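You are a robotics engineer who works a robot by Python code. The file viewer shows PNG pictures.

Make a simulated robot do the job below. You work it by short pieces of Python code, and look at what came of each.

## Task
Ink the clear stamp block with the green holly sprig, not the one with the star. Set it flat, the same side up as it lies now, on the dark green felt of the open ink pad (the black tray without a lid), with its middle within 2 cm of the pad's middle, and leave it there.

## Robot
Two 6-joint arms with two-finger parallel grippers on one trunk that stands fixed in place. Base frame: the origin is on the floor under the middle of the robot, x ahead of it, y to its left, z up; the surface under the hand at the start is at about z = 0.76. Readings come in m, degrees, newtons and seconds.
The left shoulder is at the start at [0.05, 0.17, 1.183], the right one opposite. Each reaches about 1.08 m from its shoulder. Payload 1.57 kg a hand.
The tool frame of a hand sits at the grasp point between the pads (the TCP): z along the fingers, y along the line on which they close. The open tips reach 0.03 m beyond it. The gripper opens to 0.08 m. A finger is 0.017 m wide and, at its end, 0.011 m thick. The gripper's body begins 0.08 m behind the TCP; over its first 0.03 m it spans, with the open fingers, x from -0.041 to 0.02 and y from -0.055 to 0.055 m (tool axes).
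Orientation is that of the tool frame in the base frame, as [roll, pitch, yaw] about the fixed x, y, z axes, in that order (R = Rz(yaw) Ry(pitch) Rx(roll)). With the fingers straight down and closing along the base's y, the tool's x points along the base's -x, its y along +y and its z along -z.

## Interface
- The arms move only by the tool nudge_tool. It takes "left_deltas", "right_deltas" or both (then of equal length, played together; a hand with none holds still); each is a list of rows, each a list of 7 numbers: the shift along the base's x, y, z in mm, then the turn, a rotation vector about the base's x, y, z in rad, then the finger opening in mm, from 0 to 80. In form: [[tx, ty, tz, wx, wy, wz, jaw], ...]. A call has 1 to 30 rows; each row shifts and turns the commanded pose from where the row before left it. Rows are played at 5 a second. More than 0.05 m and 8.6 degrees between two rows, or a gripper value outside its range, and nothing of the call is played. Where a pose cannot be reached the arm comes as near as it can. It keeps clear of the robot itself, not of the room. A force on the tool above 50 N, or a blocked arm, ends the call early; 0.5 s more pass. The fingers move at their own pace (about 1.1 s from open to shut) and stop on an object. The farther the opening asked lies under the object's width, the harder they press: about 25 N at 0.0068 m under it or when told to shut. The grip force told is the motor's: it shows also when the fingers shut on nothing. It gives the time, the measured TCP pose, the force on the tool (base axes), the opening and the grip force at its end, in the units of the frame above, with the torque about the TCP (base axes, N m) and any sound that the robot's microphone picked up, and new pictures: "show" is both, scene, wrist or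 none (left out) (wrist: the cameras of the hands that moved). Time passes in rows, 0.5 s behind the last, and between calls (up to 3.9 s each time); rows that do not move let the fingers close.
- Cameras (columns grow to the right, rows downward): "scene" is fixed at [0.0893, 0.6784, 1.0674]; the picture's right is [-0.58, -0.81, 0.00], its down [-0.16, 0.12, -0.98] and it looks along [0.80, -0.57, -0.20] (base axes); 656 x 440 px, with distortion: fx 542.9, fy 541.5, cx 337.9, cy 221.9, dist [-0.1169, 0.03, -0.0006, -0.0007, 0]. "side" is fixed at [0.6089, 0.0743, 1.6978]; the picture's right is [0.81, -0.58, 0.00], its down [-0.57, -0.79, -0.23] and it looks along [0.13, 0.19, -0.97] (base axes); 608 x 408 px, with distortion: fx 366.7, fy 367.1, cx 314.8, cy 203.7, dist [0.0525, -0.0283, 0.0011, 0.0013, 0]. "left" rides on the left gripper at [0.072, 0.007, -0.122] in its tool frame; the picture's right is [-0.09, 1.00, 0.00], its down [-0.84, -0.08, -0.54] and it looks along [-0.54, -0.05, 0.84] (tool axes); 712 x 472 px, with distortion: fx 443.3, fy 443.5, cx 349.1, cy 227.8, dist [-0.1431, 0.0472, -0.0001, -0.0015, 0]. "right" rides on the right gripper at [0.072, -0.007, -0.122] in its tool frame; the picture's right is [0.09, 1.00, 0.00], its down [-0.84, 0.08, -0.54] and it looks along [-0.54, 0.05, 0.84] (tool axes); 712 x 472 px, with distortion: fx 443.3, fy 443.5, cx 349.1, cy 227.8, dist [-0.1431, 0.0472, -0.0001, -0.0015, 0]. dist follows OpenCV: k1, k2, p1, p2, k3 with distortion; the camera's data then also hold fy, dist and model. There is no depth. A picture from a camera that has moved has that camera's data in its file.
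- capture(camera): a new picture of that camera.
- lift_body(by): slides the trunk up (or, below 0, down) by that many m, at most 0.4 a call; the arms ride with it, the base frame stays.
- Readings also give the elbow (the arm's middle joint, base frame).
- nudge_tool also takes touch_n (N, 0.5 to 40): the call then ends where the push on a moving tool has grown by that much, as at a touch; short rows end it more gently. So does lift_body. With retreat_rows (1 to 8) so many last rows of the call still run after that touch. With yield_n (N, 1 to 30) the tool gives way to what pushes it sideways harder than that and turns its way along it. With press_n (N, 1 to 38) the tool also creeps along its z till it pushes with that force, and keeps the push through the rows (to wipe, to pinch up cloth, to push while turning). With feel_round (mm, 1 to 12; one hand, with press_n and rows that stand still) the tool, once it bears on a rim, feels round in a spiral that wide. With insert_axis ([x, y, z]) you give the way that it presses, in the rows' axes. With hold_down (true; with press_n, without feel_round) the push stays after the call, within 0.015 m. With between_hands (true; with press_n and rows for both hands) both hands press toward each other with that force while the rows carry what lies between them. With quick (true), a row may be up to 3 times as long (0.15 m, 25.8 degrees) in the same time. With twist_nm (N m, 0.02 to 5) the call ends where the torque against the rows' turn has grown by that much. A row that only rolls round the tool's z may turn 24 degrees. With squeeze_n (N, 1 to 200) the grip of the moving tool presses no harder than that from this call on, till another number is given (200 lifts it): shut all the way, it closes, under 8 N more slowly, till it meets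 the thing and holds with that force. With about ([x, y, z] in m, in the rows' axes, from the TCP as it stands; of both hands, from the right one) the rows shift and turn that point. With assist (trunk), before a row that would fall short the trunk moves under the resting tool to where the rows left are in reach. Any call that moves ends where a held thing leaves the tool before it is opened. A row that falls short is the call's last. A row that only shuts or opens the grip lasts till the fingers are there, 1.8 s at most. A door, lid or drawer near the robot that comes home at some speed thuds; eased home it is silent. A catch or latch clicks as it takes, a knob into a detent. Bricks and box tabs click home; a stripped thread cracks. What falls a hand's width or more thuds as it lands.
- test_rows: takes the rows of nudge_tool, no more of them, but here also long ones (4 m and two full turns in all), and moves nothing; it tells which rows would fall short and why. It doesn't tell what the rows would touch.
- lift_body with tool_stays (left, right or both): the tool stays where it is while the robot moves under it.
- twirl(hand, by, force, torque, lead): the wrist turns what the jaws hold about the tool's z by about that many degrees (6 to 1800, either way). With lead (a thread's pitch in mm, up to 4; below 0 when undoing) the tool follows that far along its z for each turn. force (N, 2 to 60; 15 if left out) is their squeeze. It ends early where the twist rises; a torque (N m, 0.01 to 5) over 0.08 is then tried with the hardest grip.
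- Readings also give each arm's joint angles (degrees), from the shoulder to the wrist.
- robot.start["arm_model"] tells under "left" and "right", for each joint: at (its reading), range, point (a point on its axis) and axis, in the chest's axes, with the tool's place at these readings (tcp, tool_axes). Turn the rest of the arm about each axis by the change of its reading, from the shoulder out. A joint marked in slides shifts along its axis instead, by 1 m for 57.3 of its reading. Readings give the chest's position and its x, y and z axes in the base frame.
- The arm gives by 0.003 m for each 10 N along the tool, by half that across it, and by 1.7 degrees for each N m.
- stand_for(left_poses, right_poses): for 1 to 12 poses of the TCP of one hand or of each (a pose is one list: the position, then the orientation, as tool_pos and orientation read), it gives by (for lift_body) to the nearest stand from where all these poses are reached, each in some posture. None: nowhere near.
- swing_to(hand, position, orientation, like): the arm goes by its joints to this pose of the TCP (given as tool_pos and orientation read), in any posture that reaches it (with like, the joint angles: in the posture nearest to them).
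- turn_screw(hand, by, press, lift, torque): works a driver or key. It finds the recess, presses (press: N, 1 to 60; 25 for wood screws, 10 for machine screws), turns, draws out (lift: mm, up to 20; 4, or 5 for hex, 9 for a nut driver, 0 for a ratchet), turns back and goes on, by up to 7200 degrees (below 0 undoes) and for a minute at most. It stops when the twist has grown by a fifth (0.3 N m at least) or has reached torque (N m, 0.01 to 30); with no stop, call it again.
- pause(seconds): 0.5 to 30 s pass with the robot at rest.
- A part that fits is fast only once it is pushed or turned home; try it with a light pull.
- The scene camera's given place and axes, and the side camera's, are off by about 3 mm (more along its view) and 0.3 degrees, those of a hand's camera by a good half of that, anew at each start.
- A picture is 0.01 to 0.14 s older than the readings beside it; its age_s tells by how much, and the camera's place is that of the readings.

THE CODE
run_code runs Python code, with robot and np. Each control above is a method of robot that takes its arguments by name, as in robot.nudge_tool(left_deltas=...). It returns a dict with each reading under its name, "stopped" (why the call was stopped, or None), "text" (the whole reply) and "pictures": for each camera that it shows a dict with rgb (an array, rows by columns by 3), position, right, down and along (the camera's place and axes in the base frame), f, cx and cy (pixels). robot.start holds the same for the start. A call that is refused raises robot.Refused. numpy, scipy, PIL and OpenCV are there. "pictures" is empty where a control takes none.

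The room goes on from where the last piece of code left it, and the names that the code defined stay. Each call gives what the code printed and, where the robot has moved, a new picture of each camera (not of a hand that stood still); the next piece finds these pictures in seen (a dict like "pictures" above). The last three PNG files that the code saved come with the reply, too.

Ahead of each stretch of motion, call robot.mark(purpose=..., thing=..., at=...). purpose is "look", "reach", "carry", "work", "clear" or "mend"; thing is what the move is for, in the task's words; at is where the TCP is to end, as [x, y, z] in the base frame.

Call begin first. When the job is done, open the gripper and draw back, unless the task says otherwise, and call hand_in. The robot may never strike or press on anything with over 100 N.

Request:
begin()

```text
The code runs in /workdir/runs/start0.
time: 0.0
left_tool_pos: [0.7927, 0.1707, 0.9618]
left_orientation: [-180.0, 0.0, -180.0]
left_ft_force: [-0.7, 0.7, 0.8]
left_ft_torque: [0.03, -0.01, 0.0]
left_gripper_width: 0.08
left_grip_force: 0.1
left_joint angles: [0.0, 0.0, 9.3, 10.3, 0.0, -90.0, 0.0]
left_elbow: [0.6938, 0.1702, 1.1833]
right_tool_pos: [0.6481, -0.0968, 0.9612]
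right_orientation: [179.9, 0.0, -180.0]
right_ft_force: [0.2, 0.3, 0.3]
right_ft_torque: [0.01, 0.0, -0.02]
right_gripper_width: 0.0796
right_grip_force: 0.0
right_joint angles: [-7.0, 0.0, 5.8, 5.8, 0.0, -90.0, 7.0]
right_elbow: [0.5508, -0.1098, 1.1848]
trunk travel left (down, up): [-0.688, 0.282]
chest position: [-0.0002, 0.0005, 1.1817]
chest axes: [[1.0, 0.0004, -0.0007], [-0.0004, 1.0, -0.0001], [0.0007, 0.0001, 1.0]]
at 0 s; pictures: scene, right, left, side
```

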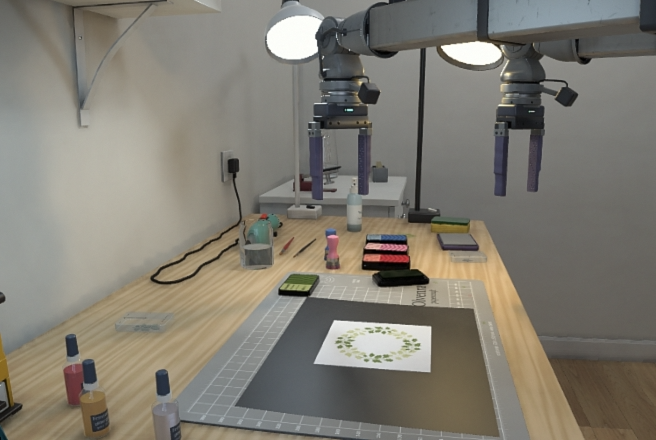

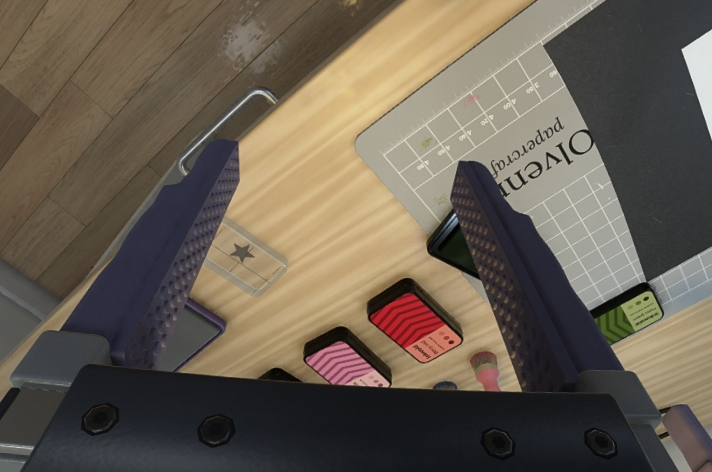

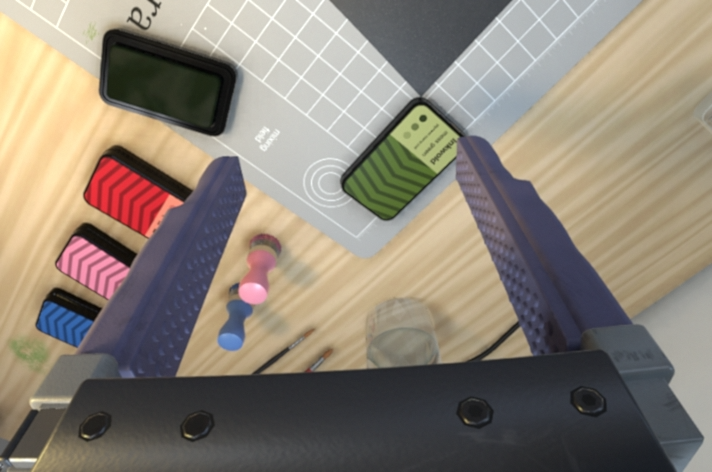

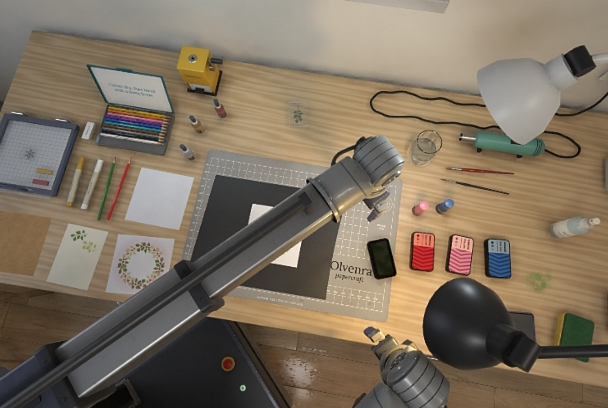

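```python
import cv2
from PIL import Image
print(robot.start.keys())
P=robot.start['pictures']
for k,v in P.items():
    print(k,{a:b for a,b in v.items() if a!='rgb'})
print(robot.start['arm_model'])
def crop(p,box,s,name):
    im=Image.fromarray(p['rgb']).crop(box)
    im=im.resize((im.width*s,im.height*s),Image.BICUBIC); im.save(name)
crop(P['side'],(268,90,328,140),14,'a.png')
crop(P['scene'],(100,295,190,350),10,'b.png')
crop(P['left'],(80,10,260,150),5,'c.png')
```

```text
dict_keys(['stopped', 'text', 'time', 'left_tool_pos', 'left_orientation', 'left_ft_force', 'left_ft_torque', 'left_gripper_width', 'left_grip_force', 'left_joint angles', 'left_elbow', 'right_tool_pos', 'right_orientation', 'right_ft_force', 'right_ft_torque', 'right_gripper_width', 'right_grip_force', 'right_joint angles', 'right_elbow', 'trunk travel left (down, up)', 'chest position', 'chest axes', 'pictures', 'arm_model'])
scene {'position': array([0.0893, 0.6784, 1.0674]), 'right': array([-0.5827, -0.8127,  0.    ]), 'down': array([-0.1608,  0.1153, -0.9802]), 'along': array([ 0.7966, -0.5711, -0.1979]), 'f': 542.9, 'cx': 337.9, 'cy': 221.9, 'fy': 541.5, 'dist': array([-0.1169,  0.03  , -0.0006, -0.0007,  0.    ]), 'model': 'radial', 'age_s': 0.045}
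right {'position': array([ 0.5768, -0.1026,  1.083 ]), 'right': array([-9.290e-02,  9.957e-01, -1.000e-04]), 'down': array([0.837 , 0.0782, 0.5417]), 'along': array([ 0.5394,  0.0503, -0.8406]), 'f': 443.3, 'cx': 349.1, 'cy': 227.8, 'fy': 443.5, 'dist': array([-1.431e-01,  4.720e-02, -1.000e-04, -1.500e-03,  0.000e+00]), 'model': 'radial', 'age_s': 0.047}
left {'position': array([0.7217, 0.1767, 1.0832]), 'right': array([ 9.270e-02,  9.957e-01, -7.000e-04]), 'down': array([ 0.8367, -0.0775,  0.5422]), 'along': array([ 0.5398, -0.0508, -0.8402]), 'f': 443.3, 'cx': 349.1, 'cy': 227.8, 'fy': 443.5, 'dist': array([-1.431e-01,  4.720e-02, -1.000e-04, -1.500e-03,  0.000e+00]), 'model': 'radial', 'age_s': 0.038}
side {'position': array([0.6089, 0.0743, 1.6978]), 'right': array([ 0.8124, -0.5831,  0.    ]), 'down': array([-0.5676, -0.7907, -0.2293]), 'along': array([ 0.1337,  0.1863, -0.9734]), 'f': 366.7, 'cx': 314.8, 'cy': 203.7, 'fy': 367.1, 'dist': array([ 0.0525, -0.0283,  0.0011,  0.0013,  0.    ]), 'model': 'radial', 'age_s': 0.061}
{'left': {'at': [0.0, 0.0, 9.31, 10.32, 0.0, -90.01, 0.0], 'range': [[-107.0, 107.0], [0.0, 0.0], [0.0, 14.0], [0.0, 14.0], [-164.0, 164.0], [-115.0, 115.0], [-172.0, 172.0]], 'point': [[0.0492, 0.1699, -0.1093], [0.0491, 0.1699, 0.0007], [0.4917, 0.1699, 0.0011], [0.6917, 0.1699, 0.0012], [0.6917, 0.1699, 0.0012], [0.7917, 0.1699, 0.0013], [0.7918, 0.1699, -0.0637]], 'axis': [[-0.0007, -0.0001, 1.0], [0.0, 0.0, 0.0], [1.0, 0.0, 0.0007], [1.0, 0.0, 0.0007], [-1.0, 0.0, -0.0007], [0.0, -1.0, -0.0002], [-0.0007, -0.0002, 1.0]], 'slides': [False, False, True, True, False, False, False], 'tcp': [0.7919, 0.1699, -0.2187], 'tool_axes': [[-1.0, 0.0, -0.0007], [0.0, 1.0, 0.0002], [0.0007, 0.0002, -1.0]]}, 'right': {'at': [-7.02, 0.0, 5.8, 5.8, 0.0, -89.99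, 6.99], 'range': [[-107.0, 107.0], [0.0, 0.0], [0.0, 14.0], [0.0, 14.0], [-164.0, 164.0], [-115.0, 115.0], [-172.0, 172.0]], 'point': [[0.0492, -0.1701, -0.1093], [0.0491, -0.1701, 0.0007], [0.4276, -0.1235, 0.001], [0.5479, -0.1087, 0.0011], [0.5479, -0.1087, 0.0011], [0.6472, -0.0965, 0.0012], [0.6473, -0.0965, -0.0638]], 'axis': [[0.0007, 0.0001, -1.0], [0.0, 0.0, 0.0], [0.9925, 0.1221, 0.0008], [0.9925, 0.1221, 0.0008], [0.9925, 0.1221, 0.0008], [0.1221, -0.9925, 0.0], [0.0009, 0.0001, -1.0]], 'slides': [False, False, True, True, False, False, False], 'tcp': [0.6474, -0.0965, -0.2188], 'tool_axes': [[-1.0, -0.0004, -0.0009], [-0.0004, 1.0, 0.0001], [0.0009, 0.0001, -1.0]]}}
at 0 s; pictures: a.png, b.png, c.png
```

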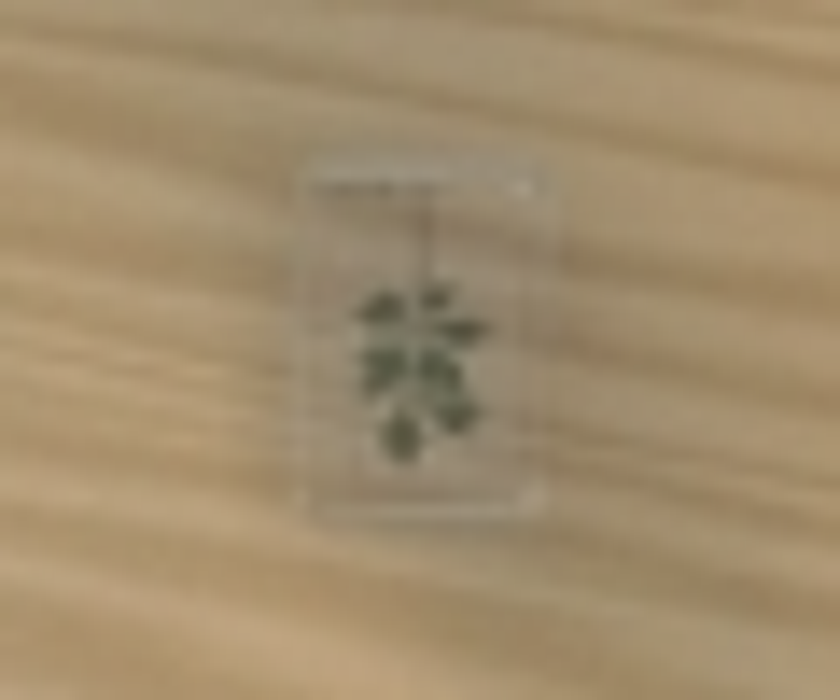

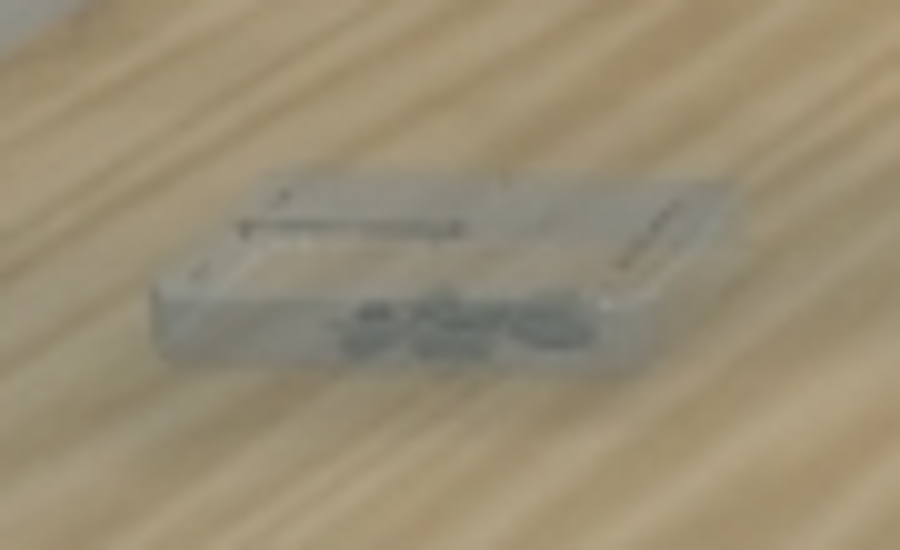

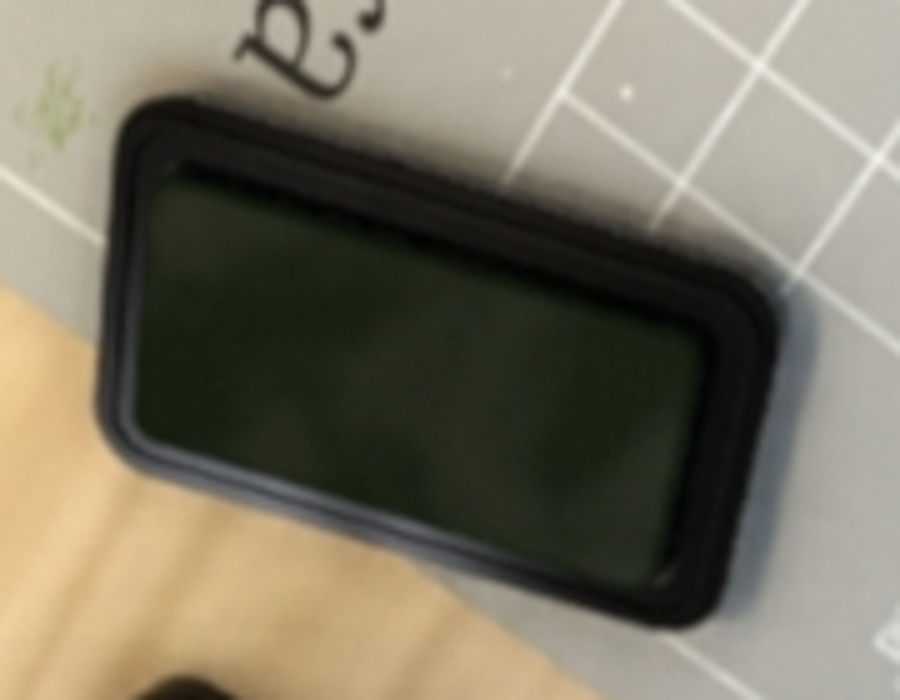

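```python
def ray(p,u,v):
    K=np.array([[p['f'],0,p['cx']],[0,p['fy'],p['cy']],[0,0,1]])
    n=cv2.undistortPointsIter(np.array([[[u,v]]],float),K,np.array(p['dist']),None,None,(3,100,1e-9))[0,0]
    d=n[0]*p['right']+n[1]*p['down']+p['along']
    return np.array(p['position']),d/np.linalg.norm(d)
def onz(p,u,v,z):
    o,d=ray(p,u,v); return o+d*(z-o[2])/d[2]
def tri(*obs):
    A=np.zeros((3,3));b=np.zeros(3);R=[]
    for p,u,v in obs:
        o,d=ray(p,u,v);M=np.eye(3)-np.outer(d,d);A+=M;b+=M@o;R.append((M,o))
    x=np.linalg.solve(A,b)
    return x,[float(np.linalg.norm(M@(x-o))) for M,o in R]
def proj(p,X):
    X=np.atleast_2d(X)-p['position']
    c=np.stack([X@p['right'],X@p['down'],X@p['along']],1)
    K=np.array([[p['f'],0,p['cx']],[0,p['fy'],p['cy']],[0,0,1]])
    return cv2.projectPoints(c,np.zeros(3),np.zeros(3),K,np.array(p['dist']))[0][:,0]
np.set_printoptions(precision=4,suppress=True)
def uc(box,s,x,y): return box[0]+(x+.5)/s-.5, box[1]+(y+.5)/s-.5
sb=(268,90);cb=(100,295);lb=(80,10)
# top corners: side (TL,TR,BR,BL) ; scene (near left, far left, far right, near right)
sd=[(295,150),(550,155),(545,512),(295,512)]
sc=[(145,292),(265,167),(750,180),(645,302)]
for a,b in zip(sd,sc):
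    print(tri((P['side'],*uc(sb,14,*a)),(P['scene'],*uc(cb,10,*b))))
print('bottom',[onz(P['scene'],*uc(cb,10,*q),0.76) for q in [(155,362),(645,378)]])
for z in (0.77,0.78):
    F=np.array([onz(P['left'],*uc(lb,5,*q),z) for q in [(155,172),(710,330),(660,598),(130,432)]])
    print(z,F,F.mean(0))
crop(P['side'],(355,228,410,288),12,'a.png')
crop(P['scene'],(355,245,445,300),10,'b.png')
crop(P['right'],(400,190,520,310),7,'c.png')
try: print(robot.test_rows(left_deltas=[[0,200,-170,0,0,0,80]])['text'])
except Exception as e: print(e)
```

```text
(array([0.8454, 0.5265, 0.7797]), [0.0022668718825768794, 0.002266871882576869])
(array([0.8861, 0.4979, 0.7792]), [0.0010896192593404528, 0.0010896192593403348])
(array([0.8421, 0.4378, 0.7783]), [0.0008270016139672091, 0.0008270016139673861])
(array([0.803 , 0.4662, 0.7784]), [0.00044992300520718567, 0.0004499230052071379])
bottom [array([0.8645, 0.5203, 0.76  ]), array([0.8193, 0.4619, 0.76  ])]
0.77 [[ 0.756   0.0067  0.77  ]
 [ 0.7877  0.0803  0.77  ]
 [ 0.826   0.0635  0.77  ]
 [ 0.7912 -0.0102  0.77  ]] [0.7902 0.0351 0.77  ]
0.78 [[ 0.7549  0.0121  0.78  ]
 [ 0.7856  0.0833  0.78  ]
 [ 0.8227  0.0671  0.78  ]
 [ 0.789  -0.0042  0.78  ]] [0.788  0.0396 0.78  ]
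left hand would fall short: row 1 (row 1: the arm can't take that pose from this posture; short by 0.261 m and 0.0 degrees; no clear posture reaches the last pose from here; with assist the robot looks for a place from which the rows are in reach)
at 0 s; pictures: scene, side, a.png, b.png, c.png
```

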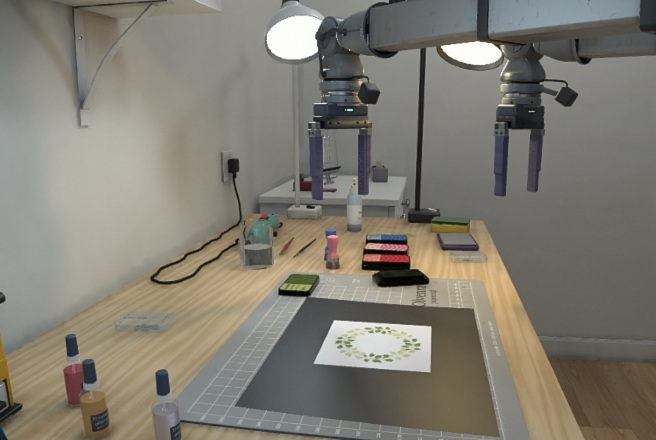

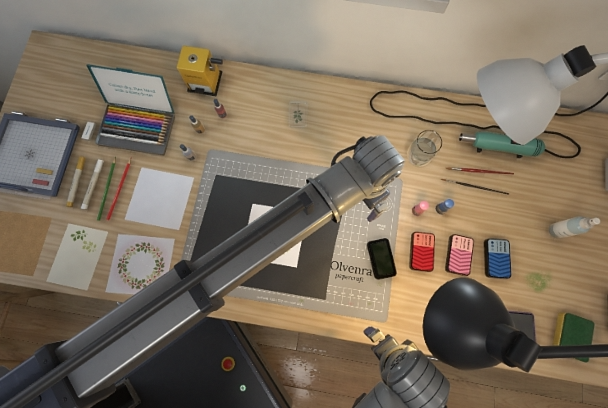

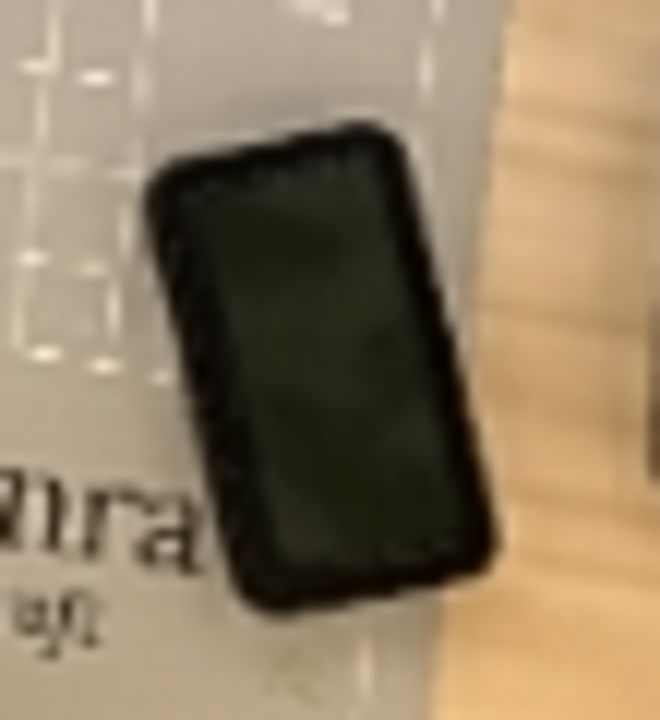

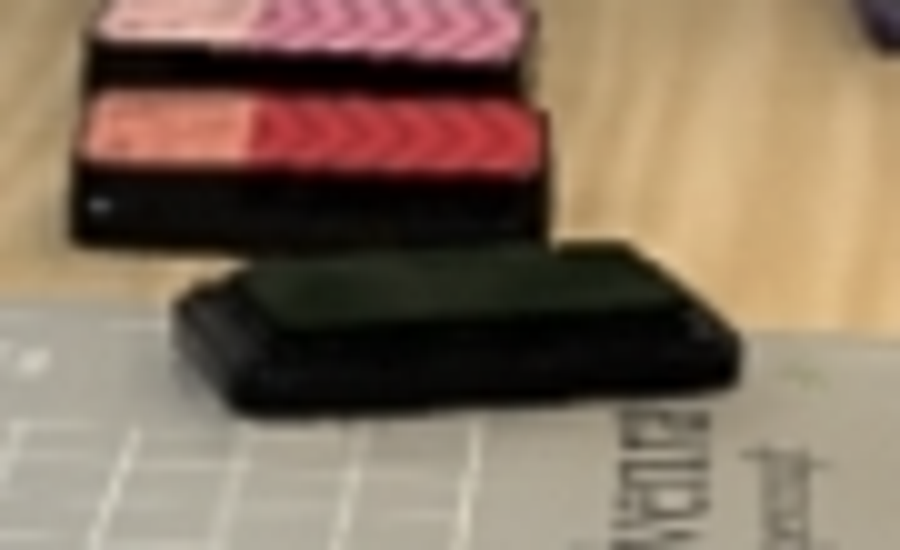

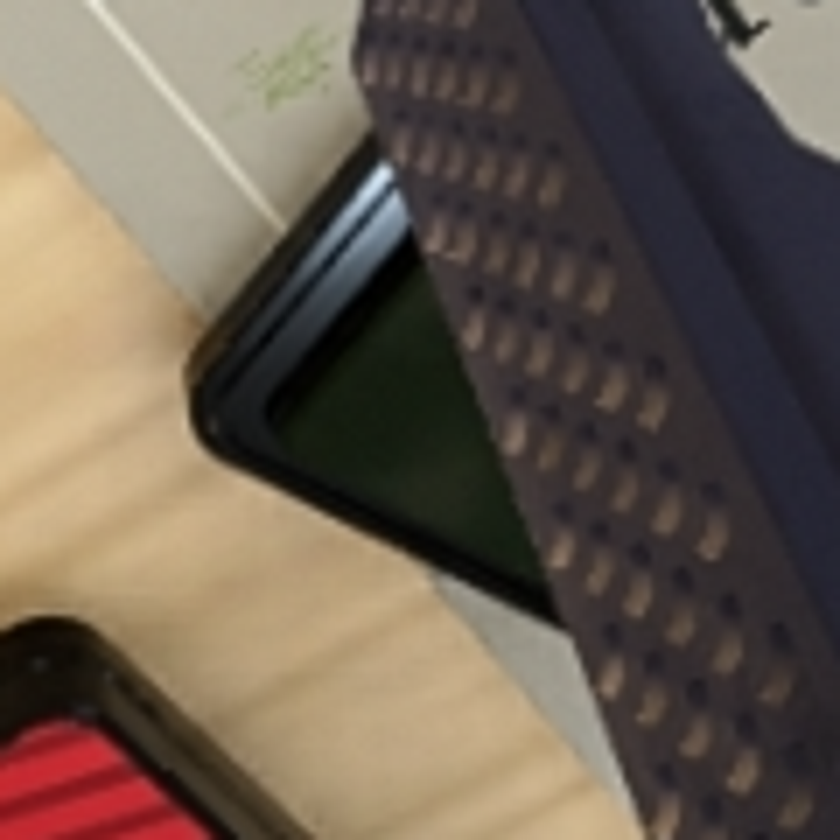

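```python
for r in ([0,0,-5,0,0,0,80],[0,0,-20,0,0,0,80],[0,0,-50,0,0,0,80],[0,0,-100,0,0,0,80],[51,311,0,0,0,0.95,80],[51,311,-30,0,0,0.95,80]):
    print(r,robot.test_rows(left_deltas=[r])['text'])
print(robot.test_rows(left_deltas=[[0,0,-10,0,0,0,80]]*17)['text'])
print(robot.stand_for(left_poses=[[0.844,0.482,0.797,180,0,-125.6]])['text'])
S,C,L,Rr=P['side'],P['scene'],P['left'],P['right']
print('white lamp',tri((C,295,35),(S,518,100)))
print('black lamp',tri((C,470,45),(S,465,322)))
print('shelf corner',tri((C,220,10),(S,445,12)))
print('table edge',[onz(S,*q,0.765) for q in [(0,279),(300,326),(600,372)]],[onz(Rr,*q,0.765) for q in [(400,3),(240,137)]])
print('back edge',[onz(S,*q,0.765) for q in [(33,31),(300,70),(470,95)]])
print('star',onz(Rr,242,252,0.765))
# felt corners
fl=[(155,172),(710,330),(660,598),(130,432)]
fc=[(700,303),(280,325),(240,262),(625,243)]
fs=[(283,575),(200,190),(380,150),(465,545)]
for a,b,c in zip(fl,fc,fs):
    print(tri((L,*uc(lb,5,*a)),(C,*uc((355,245),10,*b)),(S,*uc((355,228),12,*c))))
print('felt corner L/R',tri((L,*uc(lb,5,130,432)),(Rr,*uc((400,190),7,275,428))))
print('black mat corner',tri((L,424,96),(Rr,648,281),(C,306,297)))
print('green smudge',tri((L,*uc(lb,5,58,110)),(Rr,*uc((400,190),7,285,70)),(C,*uc((355,245),10,803,376))))
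print('black mat corner2',tri((S,326,299),(Rr,543,44),(C,473,309)))
```

```text
[0, 0, -5, 0, 0, 0, 80] left hand would fall short: row 1 (row 1: the arm can't take that pose from this posture; short by 0.005 m and 0.0 degrees; no clear posture reaches the last pose from here; with assist the robot looks for a place from which the rows are in reach)
[0, 0, -20, 0, 0, 0, 80] left hand would fall short: row 1 (row 1: the arm can't take that pose from this posture; short by 0.02 m and 0.0 degrees; no clear posture reaches the last pose from here; with assist the robot looks for a place from which the rows are in reach)
[0, 0, -50, 0, 0, 0, 80] left hand would fall short: row 1 (row 1: the arm can't take that pose from this posture; short by 0.049 m and 0.0 degrees; the last pose is in reach with the trunk moved by -0.05 m; with assist the robot looks for a place from which the rows are in reach)
[0, 0, -100, 0, 0, 0, 80] left hand would fall short: row 1 (row 1: the arm can't take that pose from this posture; short by 0.099 m and 0.0 degrees; the last pose is in reach with the trunk moved by -0.1 m; with assist the robot looks for a place from which the rows are in reach)
[51, 311, 0, 0, 0, 0.95, 80] every row is in reach
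[51, 311, -30, 0, 0, 0.95, 80] left hand would fall short: row 1 (row 1: the arm can't take that pose from this posture; short by 0.294 m and 51.0 degrees; no clear posture reaches the last pose from here; with assist the robot looks for a place from which the rows are in reach)
left hand would fall short: row 1, 2, 3, 4, 5, 6, 7, 8, 9, 10, 11, 12, 13, 14, 15, 16, 17 (row 1: the arm can't take that pose from this posture; short by 0.01 m and 0.0 degrees; no clear posture reaches the last pose from here; with assist the robot looks for a place from which the rows are in reach)
by: None
white lamp (array([1.0008, 0.123 , 1.2139]), [0.001694882770116839, 0.0016948827701168592])
black lamp (array([ 0.7452, -0.0734,  1.1867]), [0.0015540992069464023, 0.0015540992069463585])
shelf corner (array([0.9864, 0.2821, 1.2431]), [0.0006695309417363038, 0.0006695309417365767])
table edge [array([0.002, 0.549, 0.765]), array([0.5317, 0.0281, 0.765 ]), array([ 1.0385, -0.4524,  0.765 ])] [array([ 0.6014, -0.0663,  0.765 ]), array([ 0.7065, -0.1741,  0.765 ])]
back edge [array([0.376 , 1.1398, 0.765 ]), array([0.9301, 0.5943, 0.765 ]), array([1.267 , 0.2536, 0.765 ])]
star [ 0.8153 -0.1763  0.765 ]
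(array([0.7544, 0.0129, 0.783 ]), [0.000737959721029944, 0.0015796753361825326, 0.0010176301795902871])
(array([0.7865, 0.0841, 0.7842]), [0.0017978186980309998, 0.0016214928964404214, 0.0029405837638270013])
(array([0.8215, 0.0676, 0.7847]), [0.0011346761404346691, 0.0043482935586519654, 0.0038391225359853385])
(array([ 0.7886, -0.003 ,  0.7832]), [0.0006709606594123923, 0.00044460707378389633, 0.0004594913194656321])
felt corner L/R (array([ 0.7894, -0.0057,  0.7771]), [0.00025153689919462887, 0.00025153689919442645])
black mat corner (array([0.8175, 0.2213, 0.765 ]), [0.0009959888990164864, 0.001767434202496608, 0.001311826274318393])
green smudge (array([ 0.7468, -0.0094,  0.7653]), [0.0019689132511170383, 0.0018266375857766404, 0.0018212482583505605])
black mat corner2 (array([0.6172, 0.0397, 0.7646]), [0.0031879841280449696, 0.0022032595699355336, 0.0014170766840128116])
at 0 s; pictures: scene, side
```

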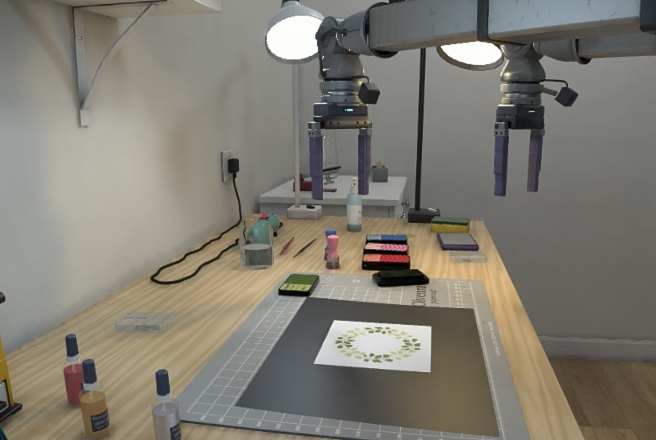

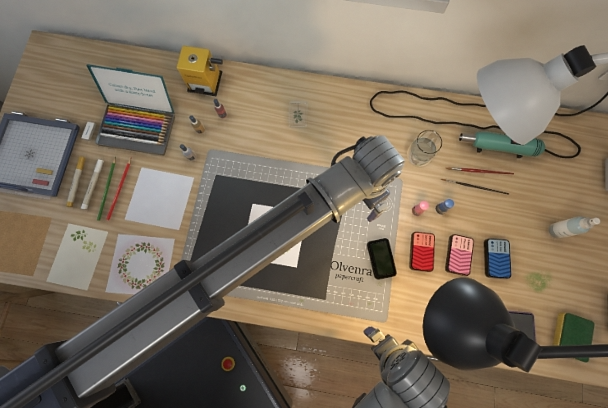

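```python
crop(C,(0,0,330,150),4,'a.png')
crop(C,(250,0,656,210),3,'b.png')
crop(S,(300,0,608,408),3,'c.png')
def onplane(p,u,v,n,c):
    o,d=ray(p,u,v); n=np.array(n,float); return o+d*(c-o@n)/(d@n)
for c in (1.53,1.56):
    print(c,[onplane(C,*q,[1,1,0],c) for q in [(85,125),(80,12),(0,10),(130,16),(228,165)]])
print([onz(C,*q,1.243) for q in [(160,4),(80,10),(220,10),(130,16)]])
```

```text
1.53 [array([1.0232, 0.5068, 1.0525]), array([1.027, 0.503, 1.229]), array([0.9052, 0.6248, 1.2041]), array([1.1343, 0.3957, 1.2467]), array([1.4709, 0.0591, 0.9276])]
1.56 [array([1.0599, 0.5001, 1.0519]), array([1.0639, 0.4961, 1.2354]), array([0.9373, 0.6227, 1.2095]), array([1.1754, 0.3846, 1.2538]), array([1.5253, 0.0347, 0.9221])]
[array([0.9818, 0.3883, 1.243 ]), array([1.0889, 0.4913, 1.243 ]), array([0.9842, 0.2837, 1.243 ]), array([1.1125, 0.4016, 1.243 ])]
at 0 s; pictures: a.png, b.png, c.png
```

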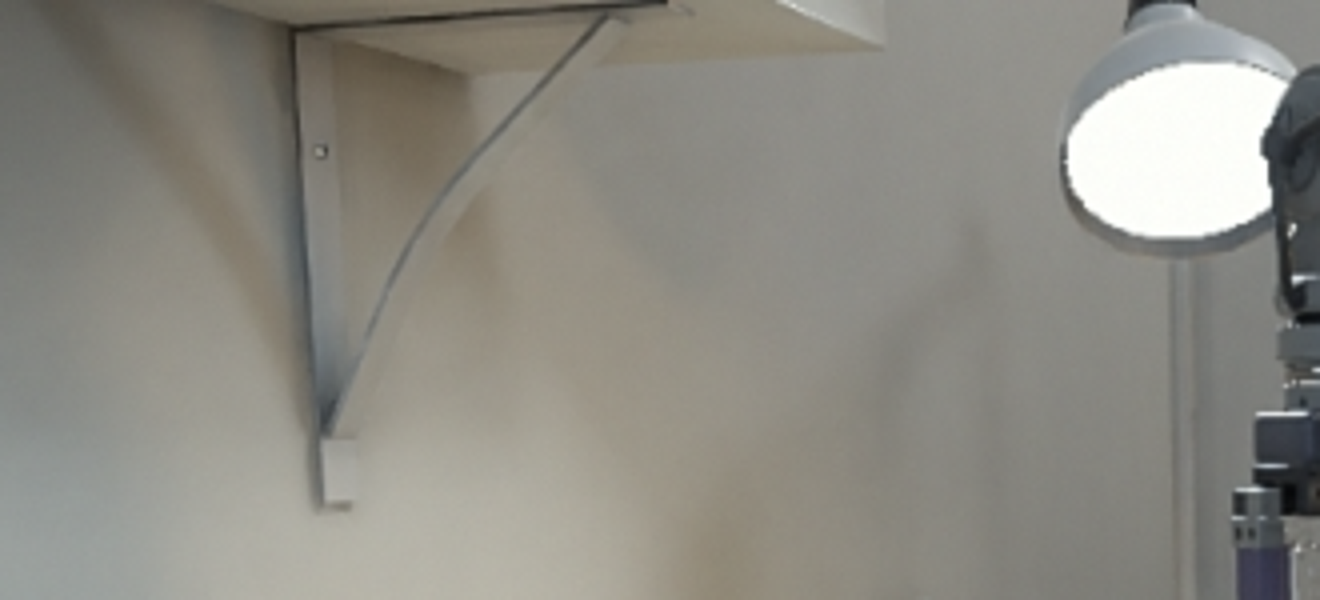

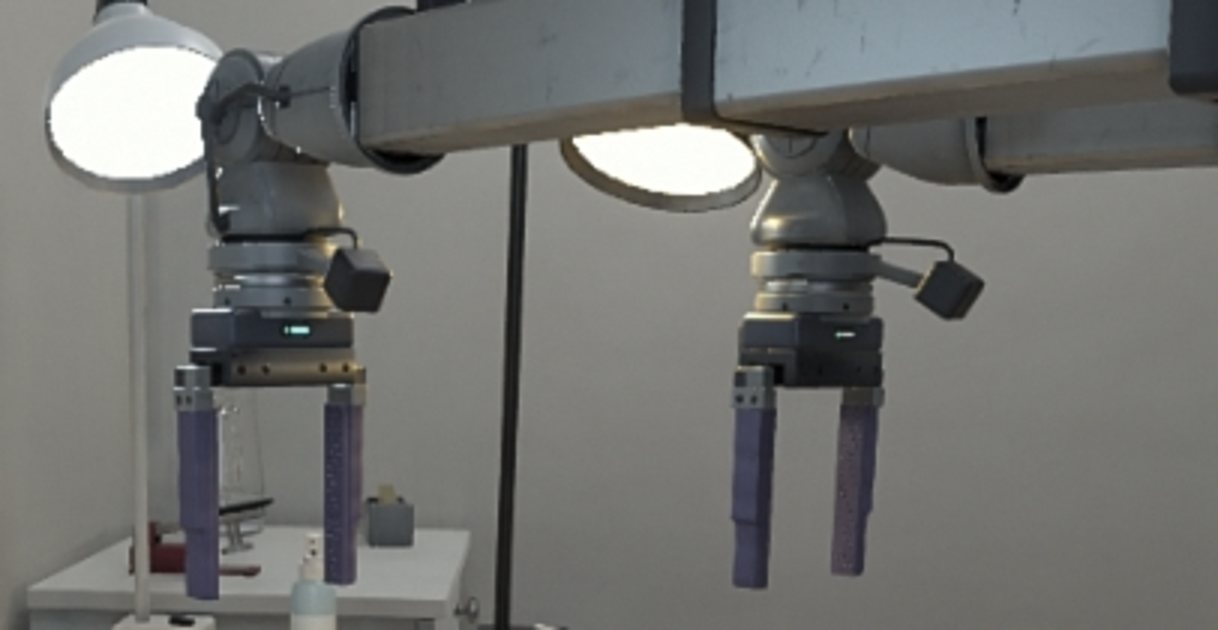

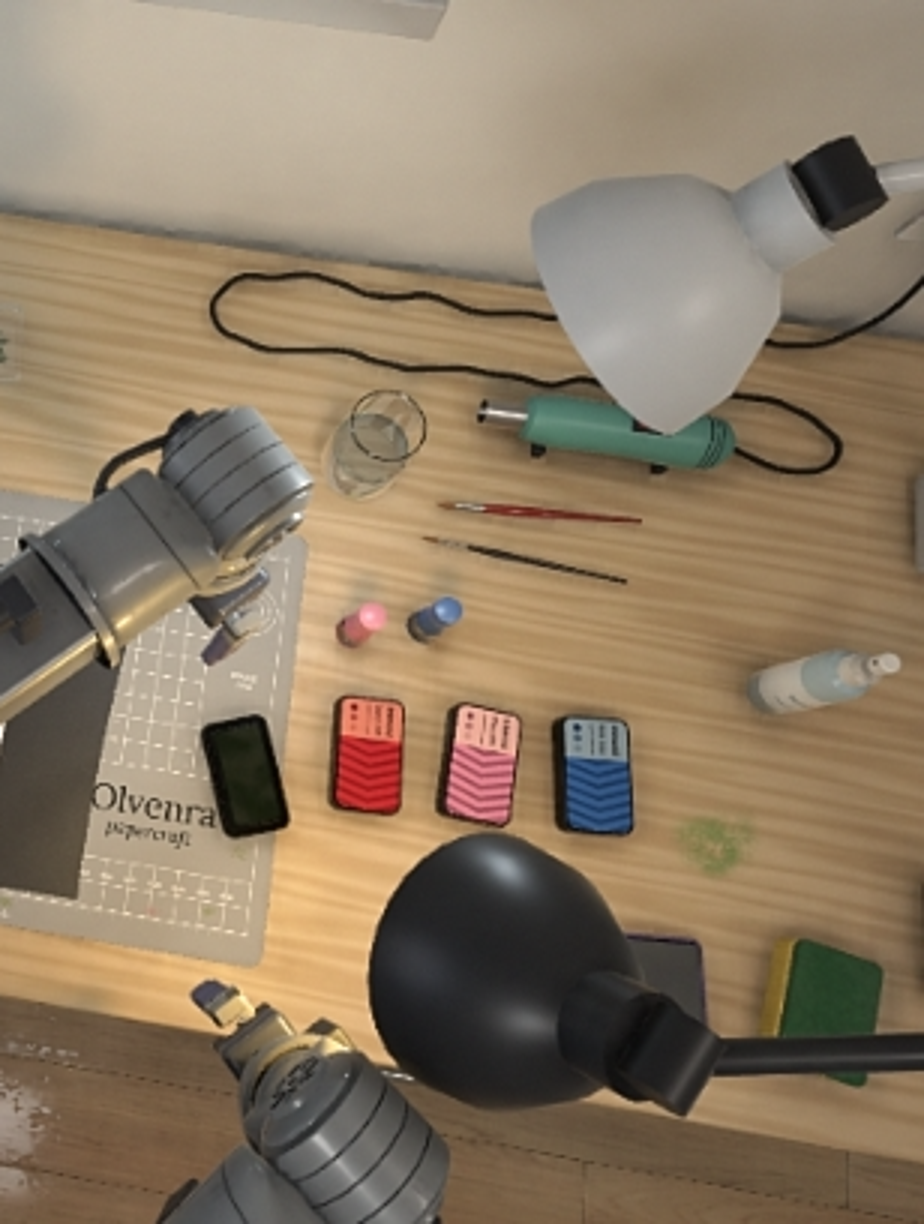

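```python
def ease(n):
    t=np.linspace(0,1,n+1); return np.diff(3*t**2-2*t**3)
def rows(d,w,j0,j1,n):
    e=ease(n); c=np.cumsum(e)
    return [[*(float(x*k) for x in d),0.,0.,float(w*k),float(np.clip(j0+(j1-j0)*s,0,80))] for k,s in zip(e,c)]
robot.mark(purpose='reach',thing='clear stamp block with the green holly sprig',at=[0.844,0.482,0.798])
r=robot.lift_body(by=-0.09); print(r['text'])
if not r['stopped']:
    p=np.array(r['left_tool_pos'])
    d=[(0.844-p[0])*1000,(0.482-p[1])*1000,0]
    lr=rows(d,np.radians(54.4),80,72,12); rr=rows([-119,-14.7,0],0,80,80,12)
    t=robot.test_rows(left_deltas=lr,right_deltas=rr)['text']; print(t)
    if 'short' not in t:
        r=robot.nudge_tool(left_deltas=lr,right_deltas=rr); print(r['text'])
```

```text
time: 1.6
left_tool_pos: [0.7926, 0.1702, 0.8711]
left_orientation: [-180.0, -0.1, -180.0]
left_ft_force: [0.1, -0.3, -0.3]
left_ft_torque: [-0.01, 0.0, -0.01]
left_gripper_width: 0.08
left_grip_force: 0.1
left_joint angles: [0.0, 0.0, 9.3, 10.3, 0.0, -90.1, 0.0]
left_elbow: [0.6924, 0.17, 1.0904]
right_tool_pos: [0.6489, -0.0964, 0.8708]
right_orientation: [179.9, -0.1, -179.9]
right_ft_force: [0.2, -1.2, 0.4]
right_ft_torque: [0.04, -0.01, 0.01]
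right_gripper_width: 0.0796
right_grip_force: 0.0
right_joint angles: [-7.0, 0.0, 5.8, 5.8, 0.0, -90.0, 6.9]
right_elbow: [0.546, -0.1087, 1.0902]
trunk travel left (down, up): [-0.598, 0.372]
chest position: [0.0013, 0.0006, 1.0919]
chest axes: [[1.0, 0.0, -0.0006], [0.0, 1.0, -0.0001], [0.0006, 0.0001, 1.0]]
every row is in reach
time: 4.2
left_tool_pos: [0.8307, 0.402, 0.8717]
left_orientation: [180.0, 0.0, -139.6]
left_ft_force: [-0.6, 0.5, 0.2]
left_ft_torque: [-0.03, -0.02, -0.02]
left_gripper_width: 0.0728
left_grip_force: 0.0
left_joint angles: [16.6, 0.0, 11.4, 12.3, 0.1, -90.0, 23.8]
left_elbow: [0.7359, 0.3724, 1.0913]
left hand out of reach, approached as far as the arm can: row 9 (row 9: the arm can't take that pose from this posture; short by 0.033 m and 6.0 degrees)
right_tool_pos: [0.5471, -0.1089, 0.8701]
right_orientation: [179.9, -0.1, -179.9]
right_ft_force: [0.4, -0.6, -0.6]
right_ft_torque: [-0.02, -0.02, 0.0]
right_gripper_width: 0.0796
right_grip_force: 0.1
right_joint angles: [-6.9, 0.0, 2.9, 2.9, 0.0, -90.0, 6.8]
right_elbow: [0.4507, -0.1223, 1.0934]
left joints allow a turn about the tool's z of: [190.0, -140.0]
right joints allow a turn about the tool's z of: [0.0, 0.0]
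trunk travel left (down, up): [-0.598, 0.372]
chest position: [0.0013, 0.0009, 1.0921]
chest axes: [[1.0, 0.0001, -0.0006], [-0.0001, 1.0, -0.0004], [0.0006, 0.0004, 1.0]]
at 4 s; pictures: scene, right, left, side
```

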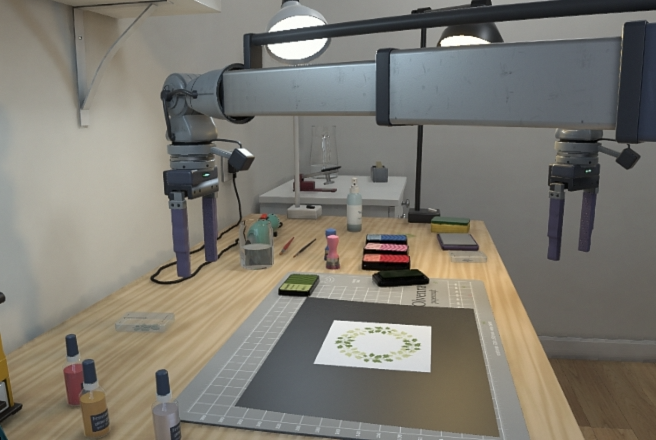

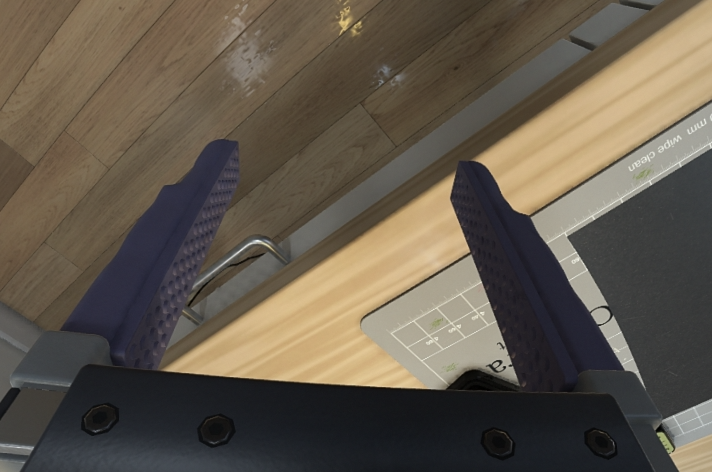

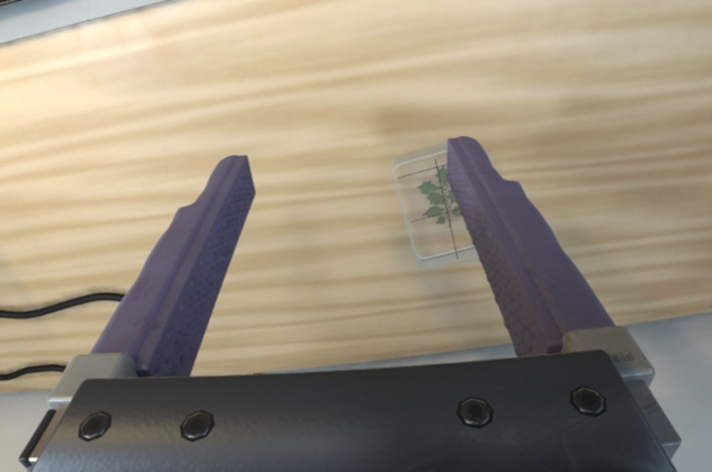

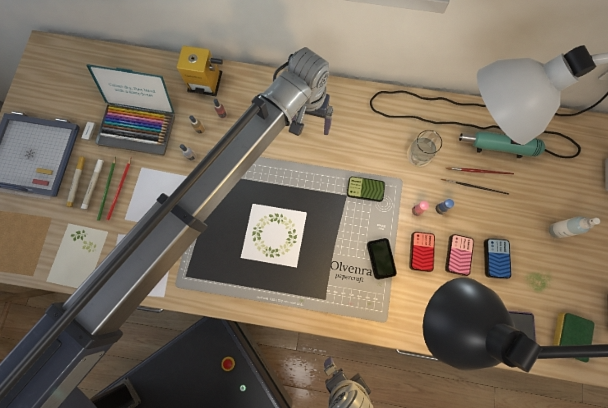

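```python
L1=seen['left']
crop(L1,(375,135,495,280),7,'a.png')
print({a:b for a,b in L1.items() if a!='rgb'})
p=np.array(r['left_tool_pos'])
for dz in (-2,-1,-0.5,0,0.5,1,2):
    lr=rows([(0.844-p[0])*1000,(0.482-p[1])*1000,dz],np.radians(14),72,72,5)
    print(dz,robot.test_rows(left_deltas=lr)['text'])
```

```text
{'position': array([0.7709, 0.3626, 0.9929]), 'right': array([-0.575 ,  0.8181, -0.0003]), 'down': array([0.6882, 0.4839, 0.5406]), 'along': array([ 0.4424,  0.3107, -0.8413]), 'f': 443.3, 'cx': 349.1, 'cy': 227.8, 'fy': 443.5, 'dist': array([-0.1431,  0.0472, -0.0001, -0.0015,  0.    ]), 'model': 'radial', 'age_s': 0.036}
-2 every row is in reach
-1 every row is in reach
-0.5 every row is in reach
0 every row is in reach
0.5 every row is in reach
1 left hand would fall short: row 4 (row 4: the arm is stretched; short by 0.02 m and 3.0 degrees; no clear posture reaches the last pose from here; with assist the robot looks for a place from which the rows are in reach)
2 left hand would fall short: row 2 (row 2: the arm is stretched; short by 0.01 m and 2.0 degrees; no clear posture reaches the last pose from here; with assist the robot looks for a place from which the rows are in reach)
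at 4 s; pictures: scene, side, a.png
```

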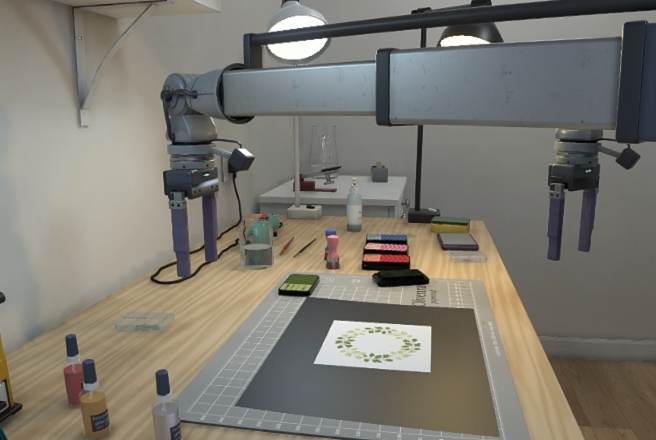

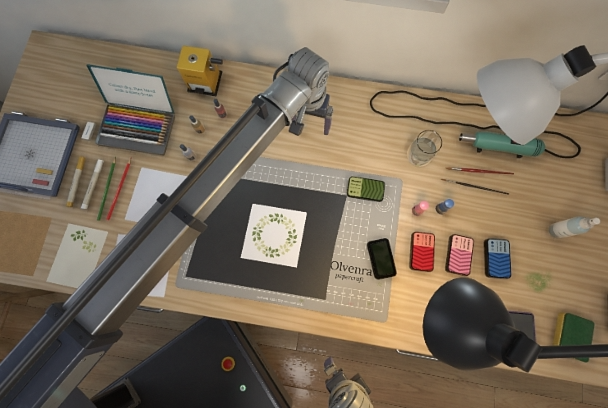

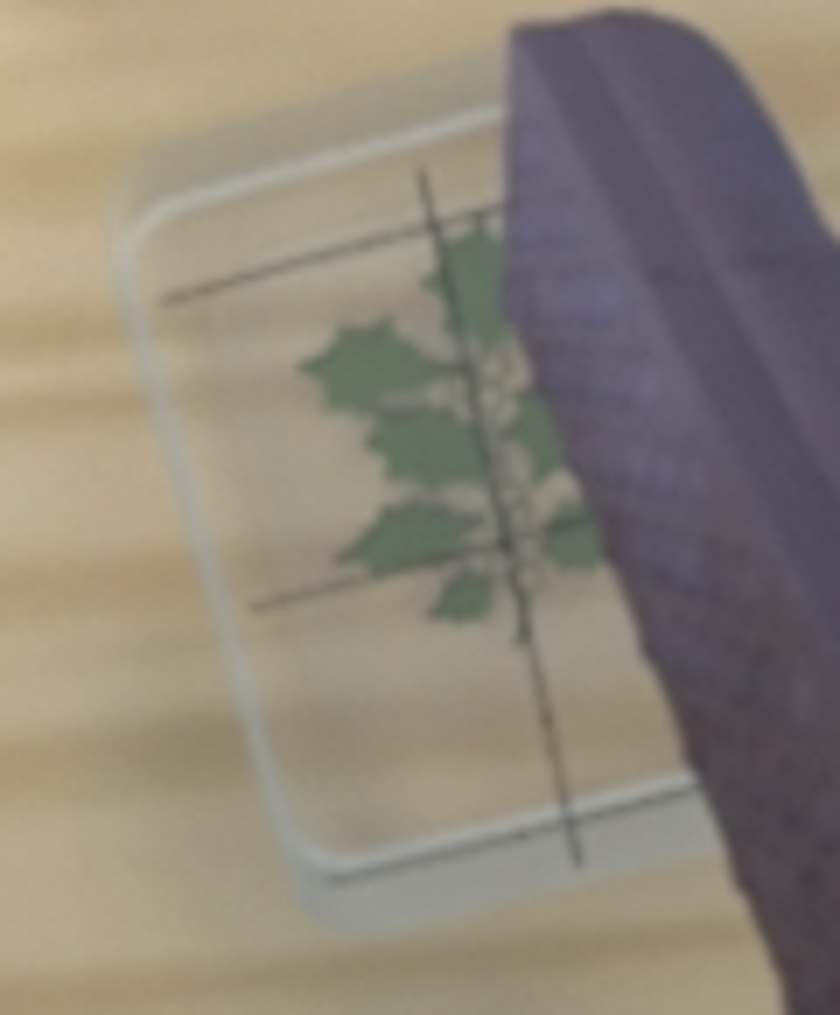

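```python
b=(375,135)
for z in (0.775,0.779):
    A,B,M=[onz(L1,*uc(b,7,*q),z) for q in [(421,170),(580,868),(505,543)]]
    E=[onz(L1,*uc(b,7,*q),z) for q in [(162,302),(250,609),(328,882)]]
    print(z,A,B,M,np.degrees(np.arctan2(*(B-A)[1::-1])),E)
print(tri((L1,*uc(b,7,505,543)),(C,*uc(cb,10,455,230))))
print(tri((L1,*uc(b,7,580,868)),(C,*uc(cb,10,238,226))))
print('leaf',tri((L1,*uc(b,7,478,280)),(C,*uc(cb,10,550,330)),(S,*uc(sb,14,402,437))))
for dz in (-4,-3.5,-3,-2.5):
    lr=rows([(0.844-p[0])*1000,(0.482-p[1])*1000,dz],np.radians(14),72,72,5)
    print(dz,robot.test_rows(left_deltas=lr)['text'][:60])
```

```text
0.775 [0.8232 0.4554 0.775 ] [0.8655 0.5108 0.775 ] [0.8444 0.4829 0.775 ] 52.69695870913933 [array([0.8436, 0.4461, 0.775 ]), array([0.8615, 0.4697, 0.775 ]), array([0.8795, 0.4934, 0.775 ])]
0.779 [0.8222 0.4537 0.779 ] [0.8637 0.5081 0.779 ] [0.843  0.4807 0.779 ] 52.69695870913932 [array([0.8422, 0.4446, 0.779 ]), array([0.8599, 0.4677, 0.779 ]), array([0.8775, 0.491 , 0.779 ])]
(array([0.8431, 0.4808, 0.779 ]), [5.5256508224983976e-05, 5.525650822502297e-05])
(array([0.8632, 0.5073, 0.7791]), [0.00063745630622103, 0.0006374563062207782])
leaf (array([0.8312, 0.4715, 0.7653]), [0.0018015054994061299, 0.0001907382564405204, 0.001623284141931792])
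-4 every row is in reach
-3.5 every row is in reach
-3 every row is in reach
-2.5 every row is in reach
at 4 s; pictures: scene, side
```

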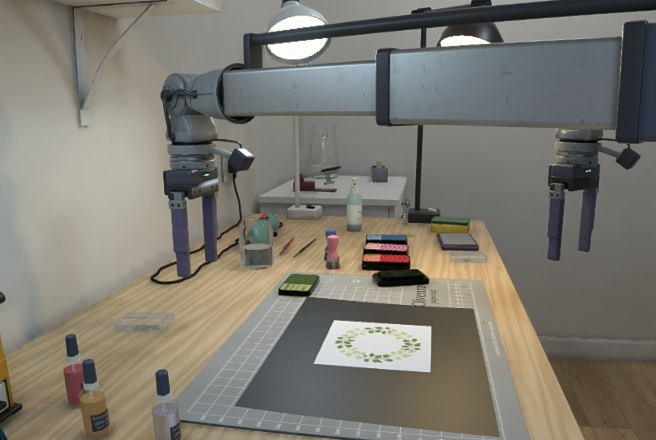

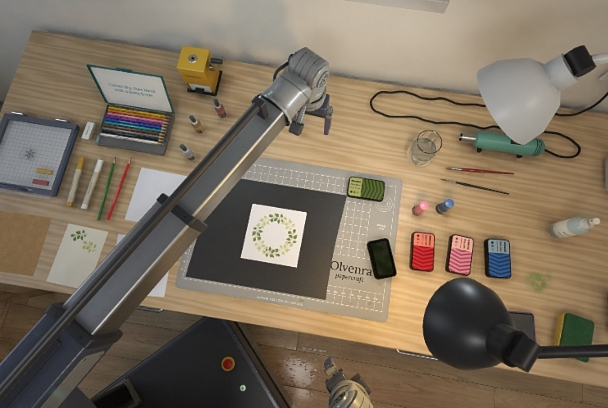

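```python
robot.mark(purpose='reach',thing='clear stamp block with the green holly sprig',at=[0.8431,0.4808,0.797])
lr=rows([(0.8431-p[0])*1000,(0.4808-p[1])*1000,-1.5],np.radians(12.3),72,72,5)
t=robot.test_rows(left_deltas=lr)['text']; print(t)
if 'short' not in t:
    r=robot.nudge_tool(left_deltas=lr,show='wrist'); print(r['text'])
    L2=r['pictures']['left']
    crop(L2,(260,20,420,200),5,'a.png')
```

```text
every row is in reach
time: 5.6
left_tool_pos: [0.842, 0.4795, 0.871]
left_orientation: [-180.0, 0.1, -127.4]
left_ft_force: [0.0, -0.7, -0.1]
left_ft_torque: [0.01, 0.0, -0.02]
left_gripper_width: 0.0728
left_grip_force: 0.0
left_joint angles: [21.3, 0.0, 12.4, 13.3, 0.0, -90.0, 31.3]
left_elbow: [0.7477, 0.4429, 1.0929]
right_tool_pos: [0.5472, -0.1088, 0.8701]
right_orientation: [179.9, -0.1, -179.9]
right_ft_force: [-0.2, 0.1, -0.3]
right_ft_torque: [0.02, 0.01, 0.03]
right_gripper_width: 0.0796
right_grip_force: 0.0
right_joint angles: [-6.9, 0.0, 2.9, 2.9, 0.0, -90.0, 6.8]
right_elbow: [0.4507, -0.1223, 1.0934]
left joints allow a turn about the tool's z of: [200.0, -140.0]
trunk travel left (down, up): [-0.598, 0.372]
chest position: [0.0013, 0.0011, 1.0921]
chest axes: [[1.0, 0.0, -0.0007], [0.0, 1.0, -0.0005], [0.0007, 0.0005, 1.0]]
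at 6 s; pictures: scene, left, side, a.png
```

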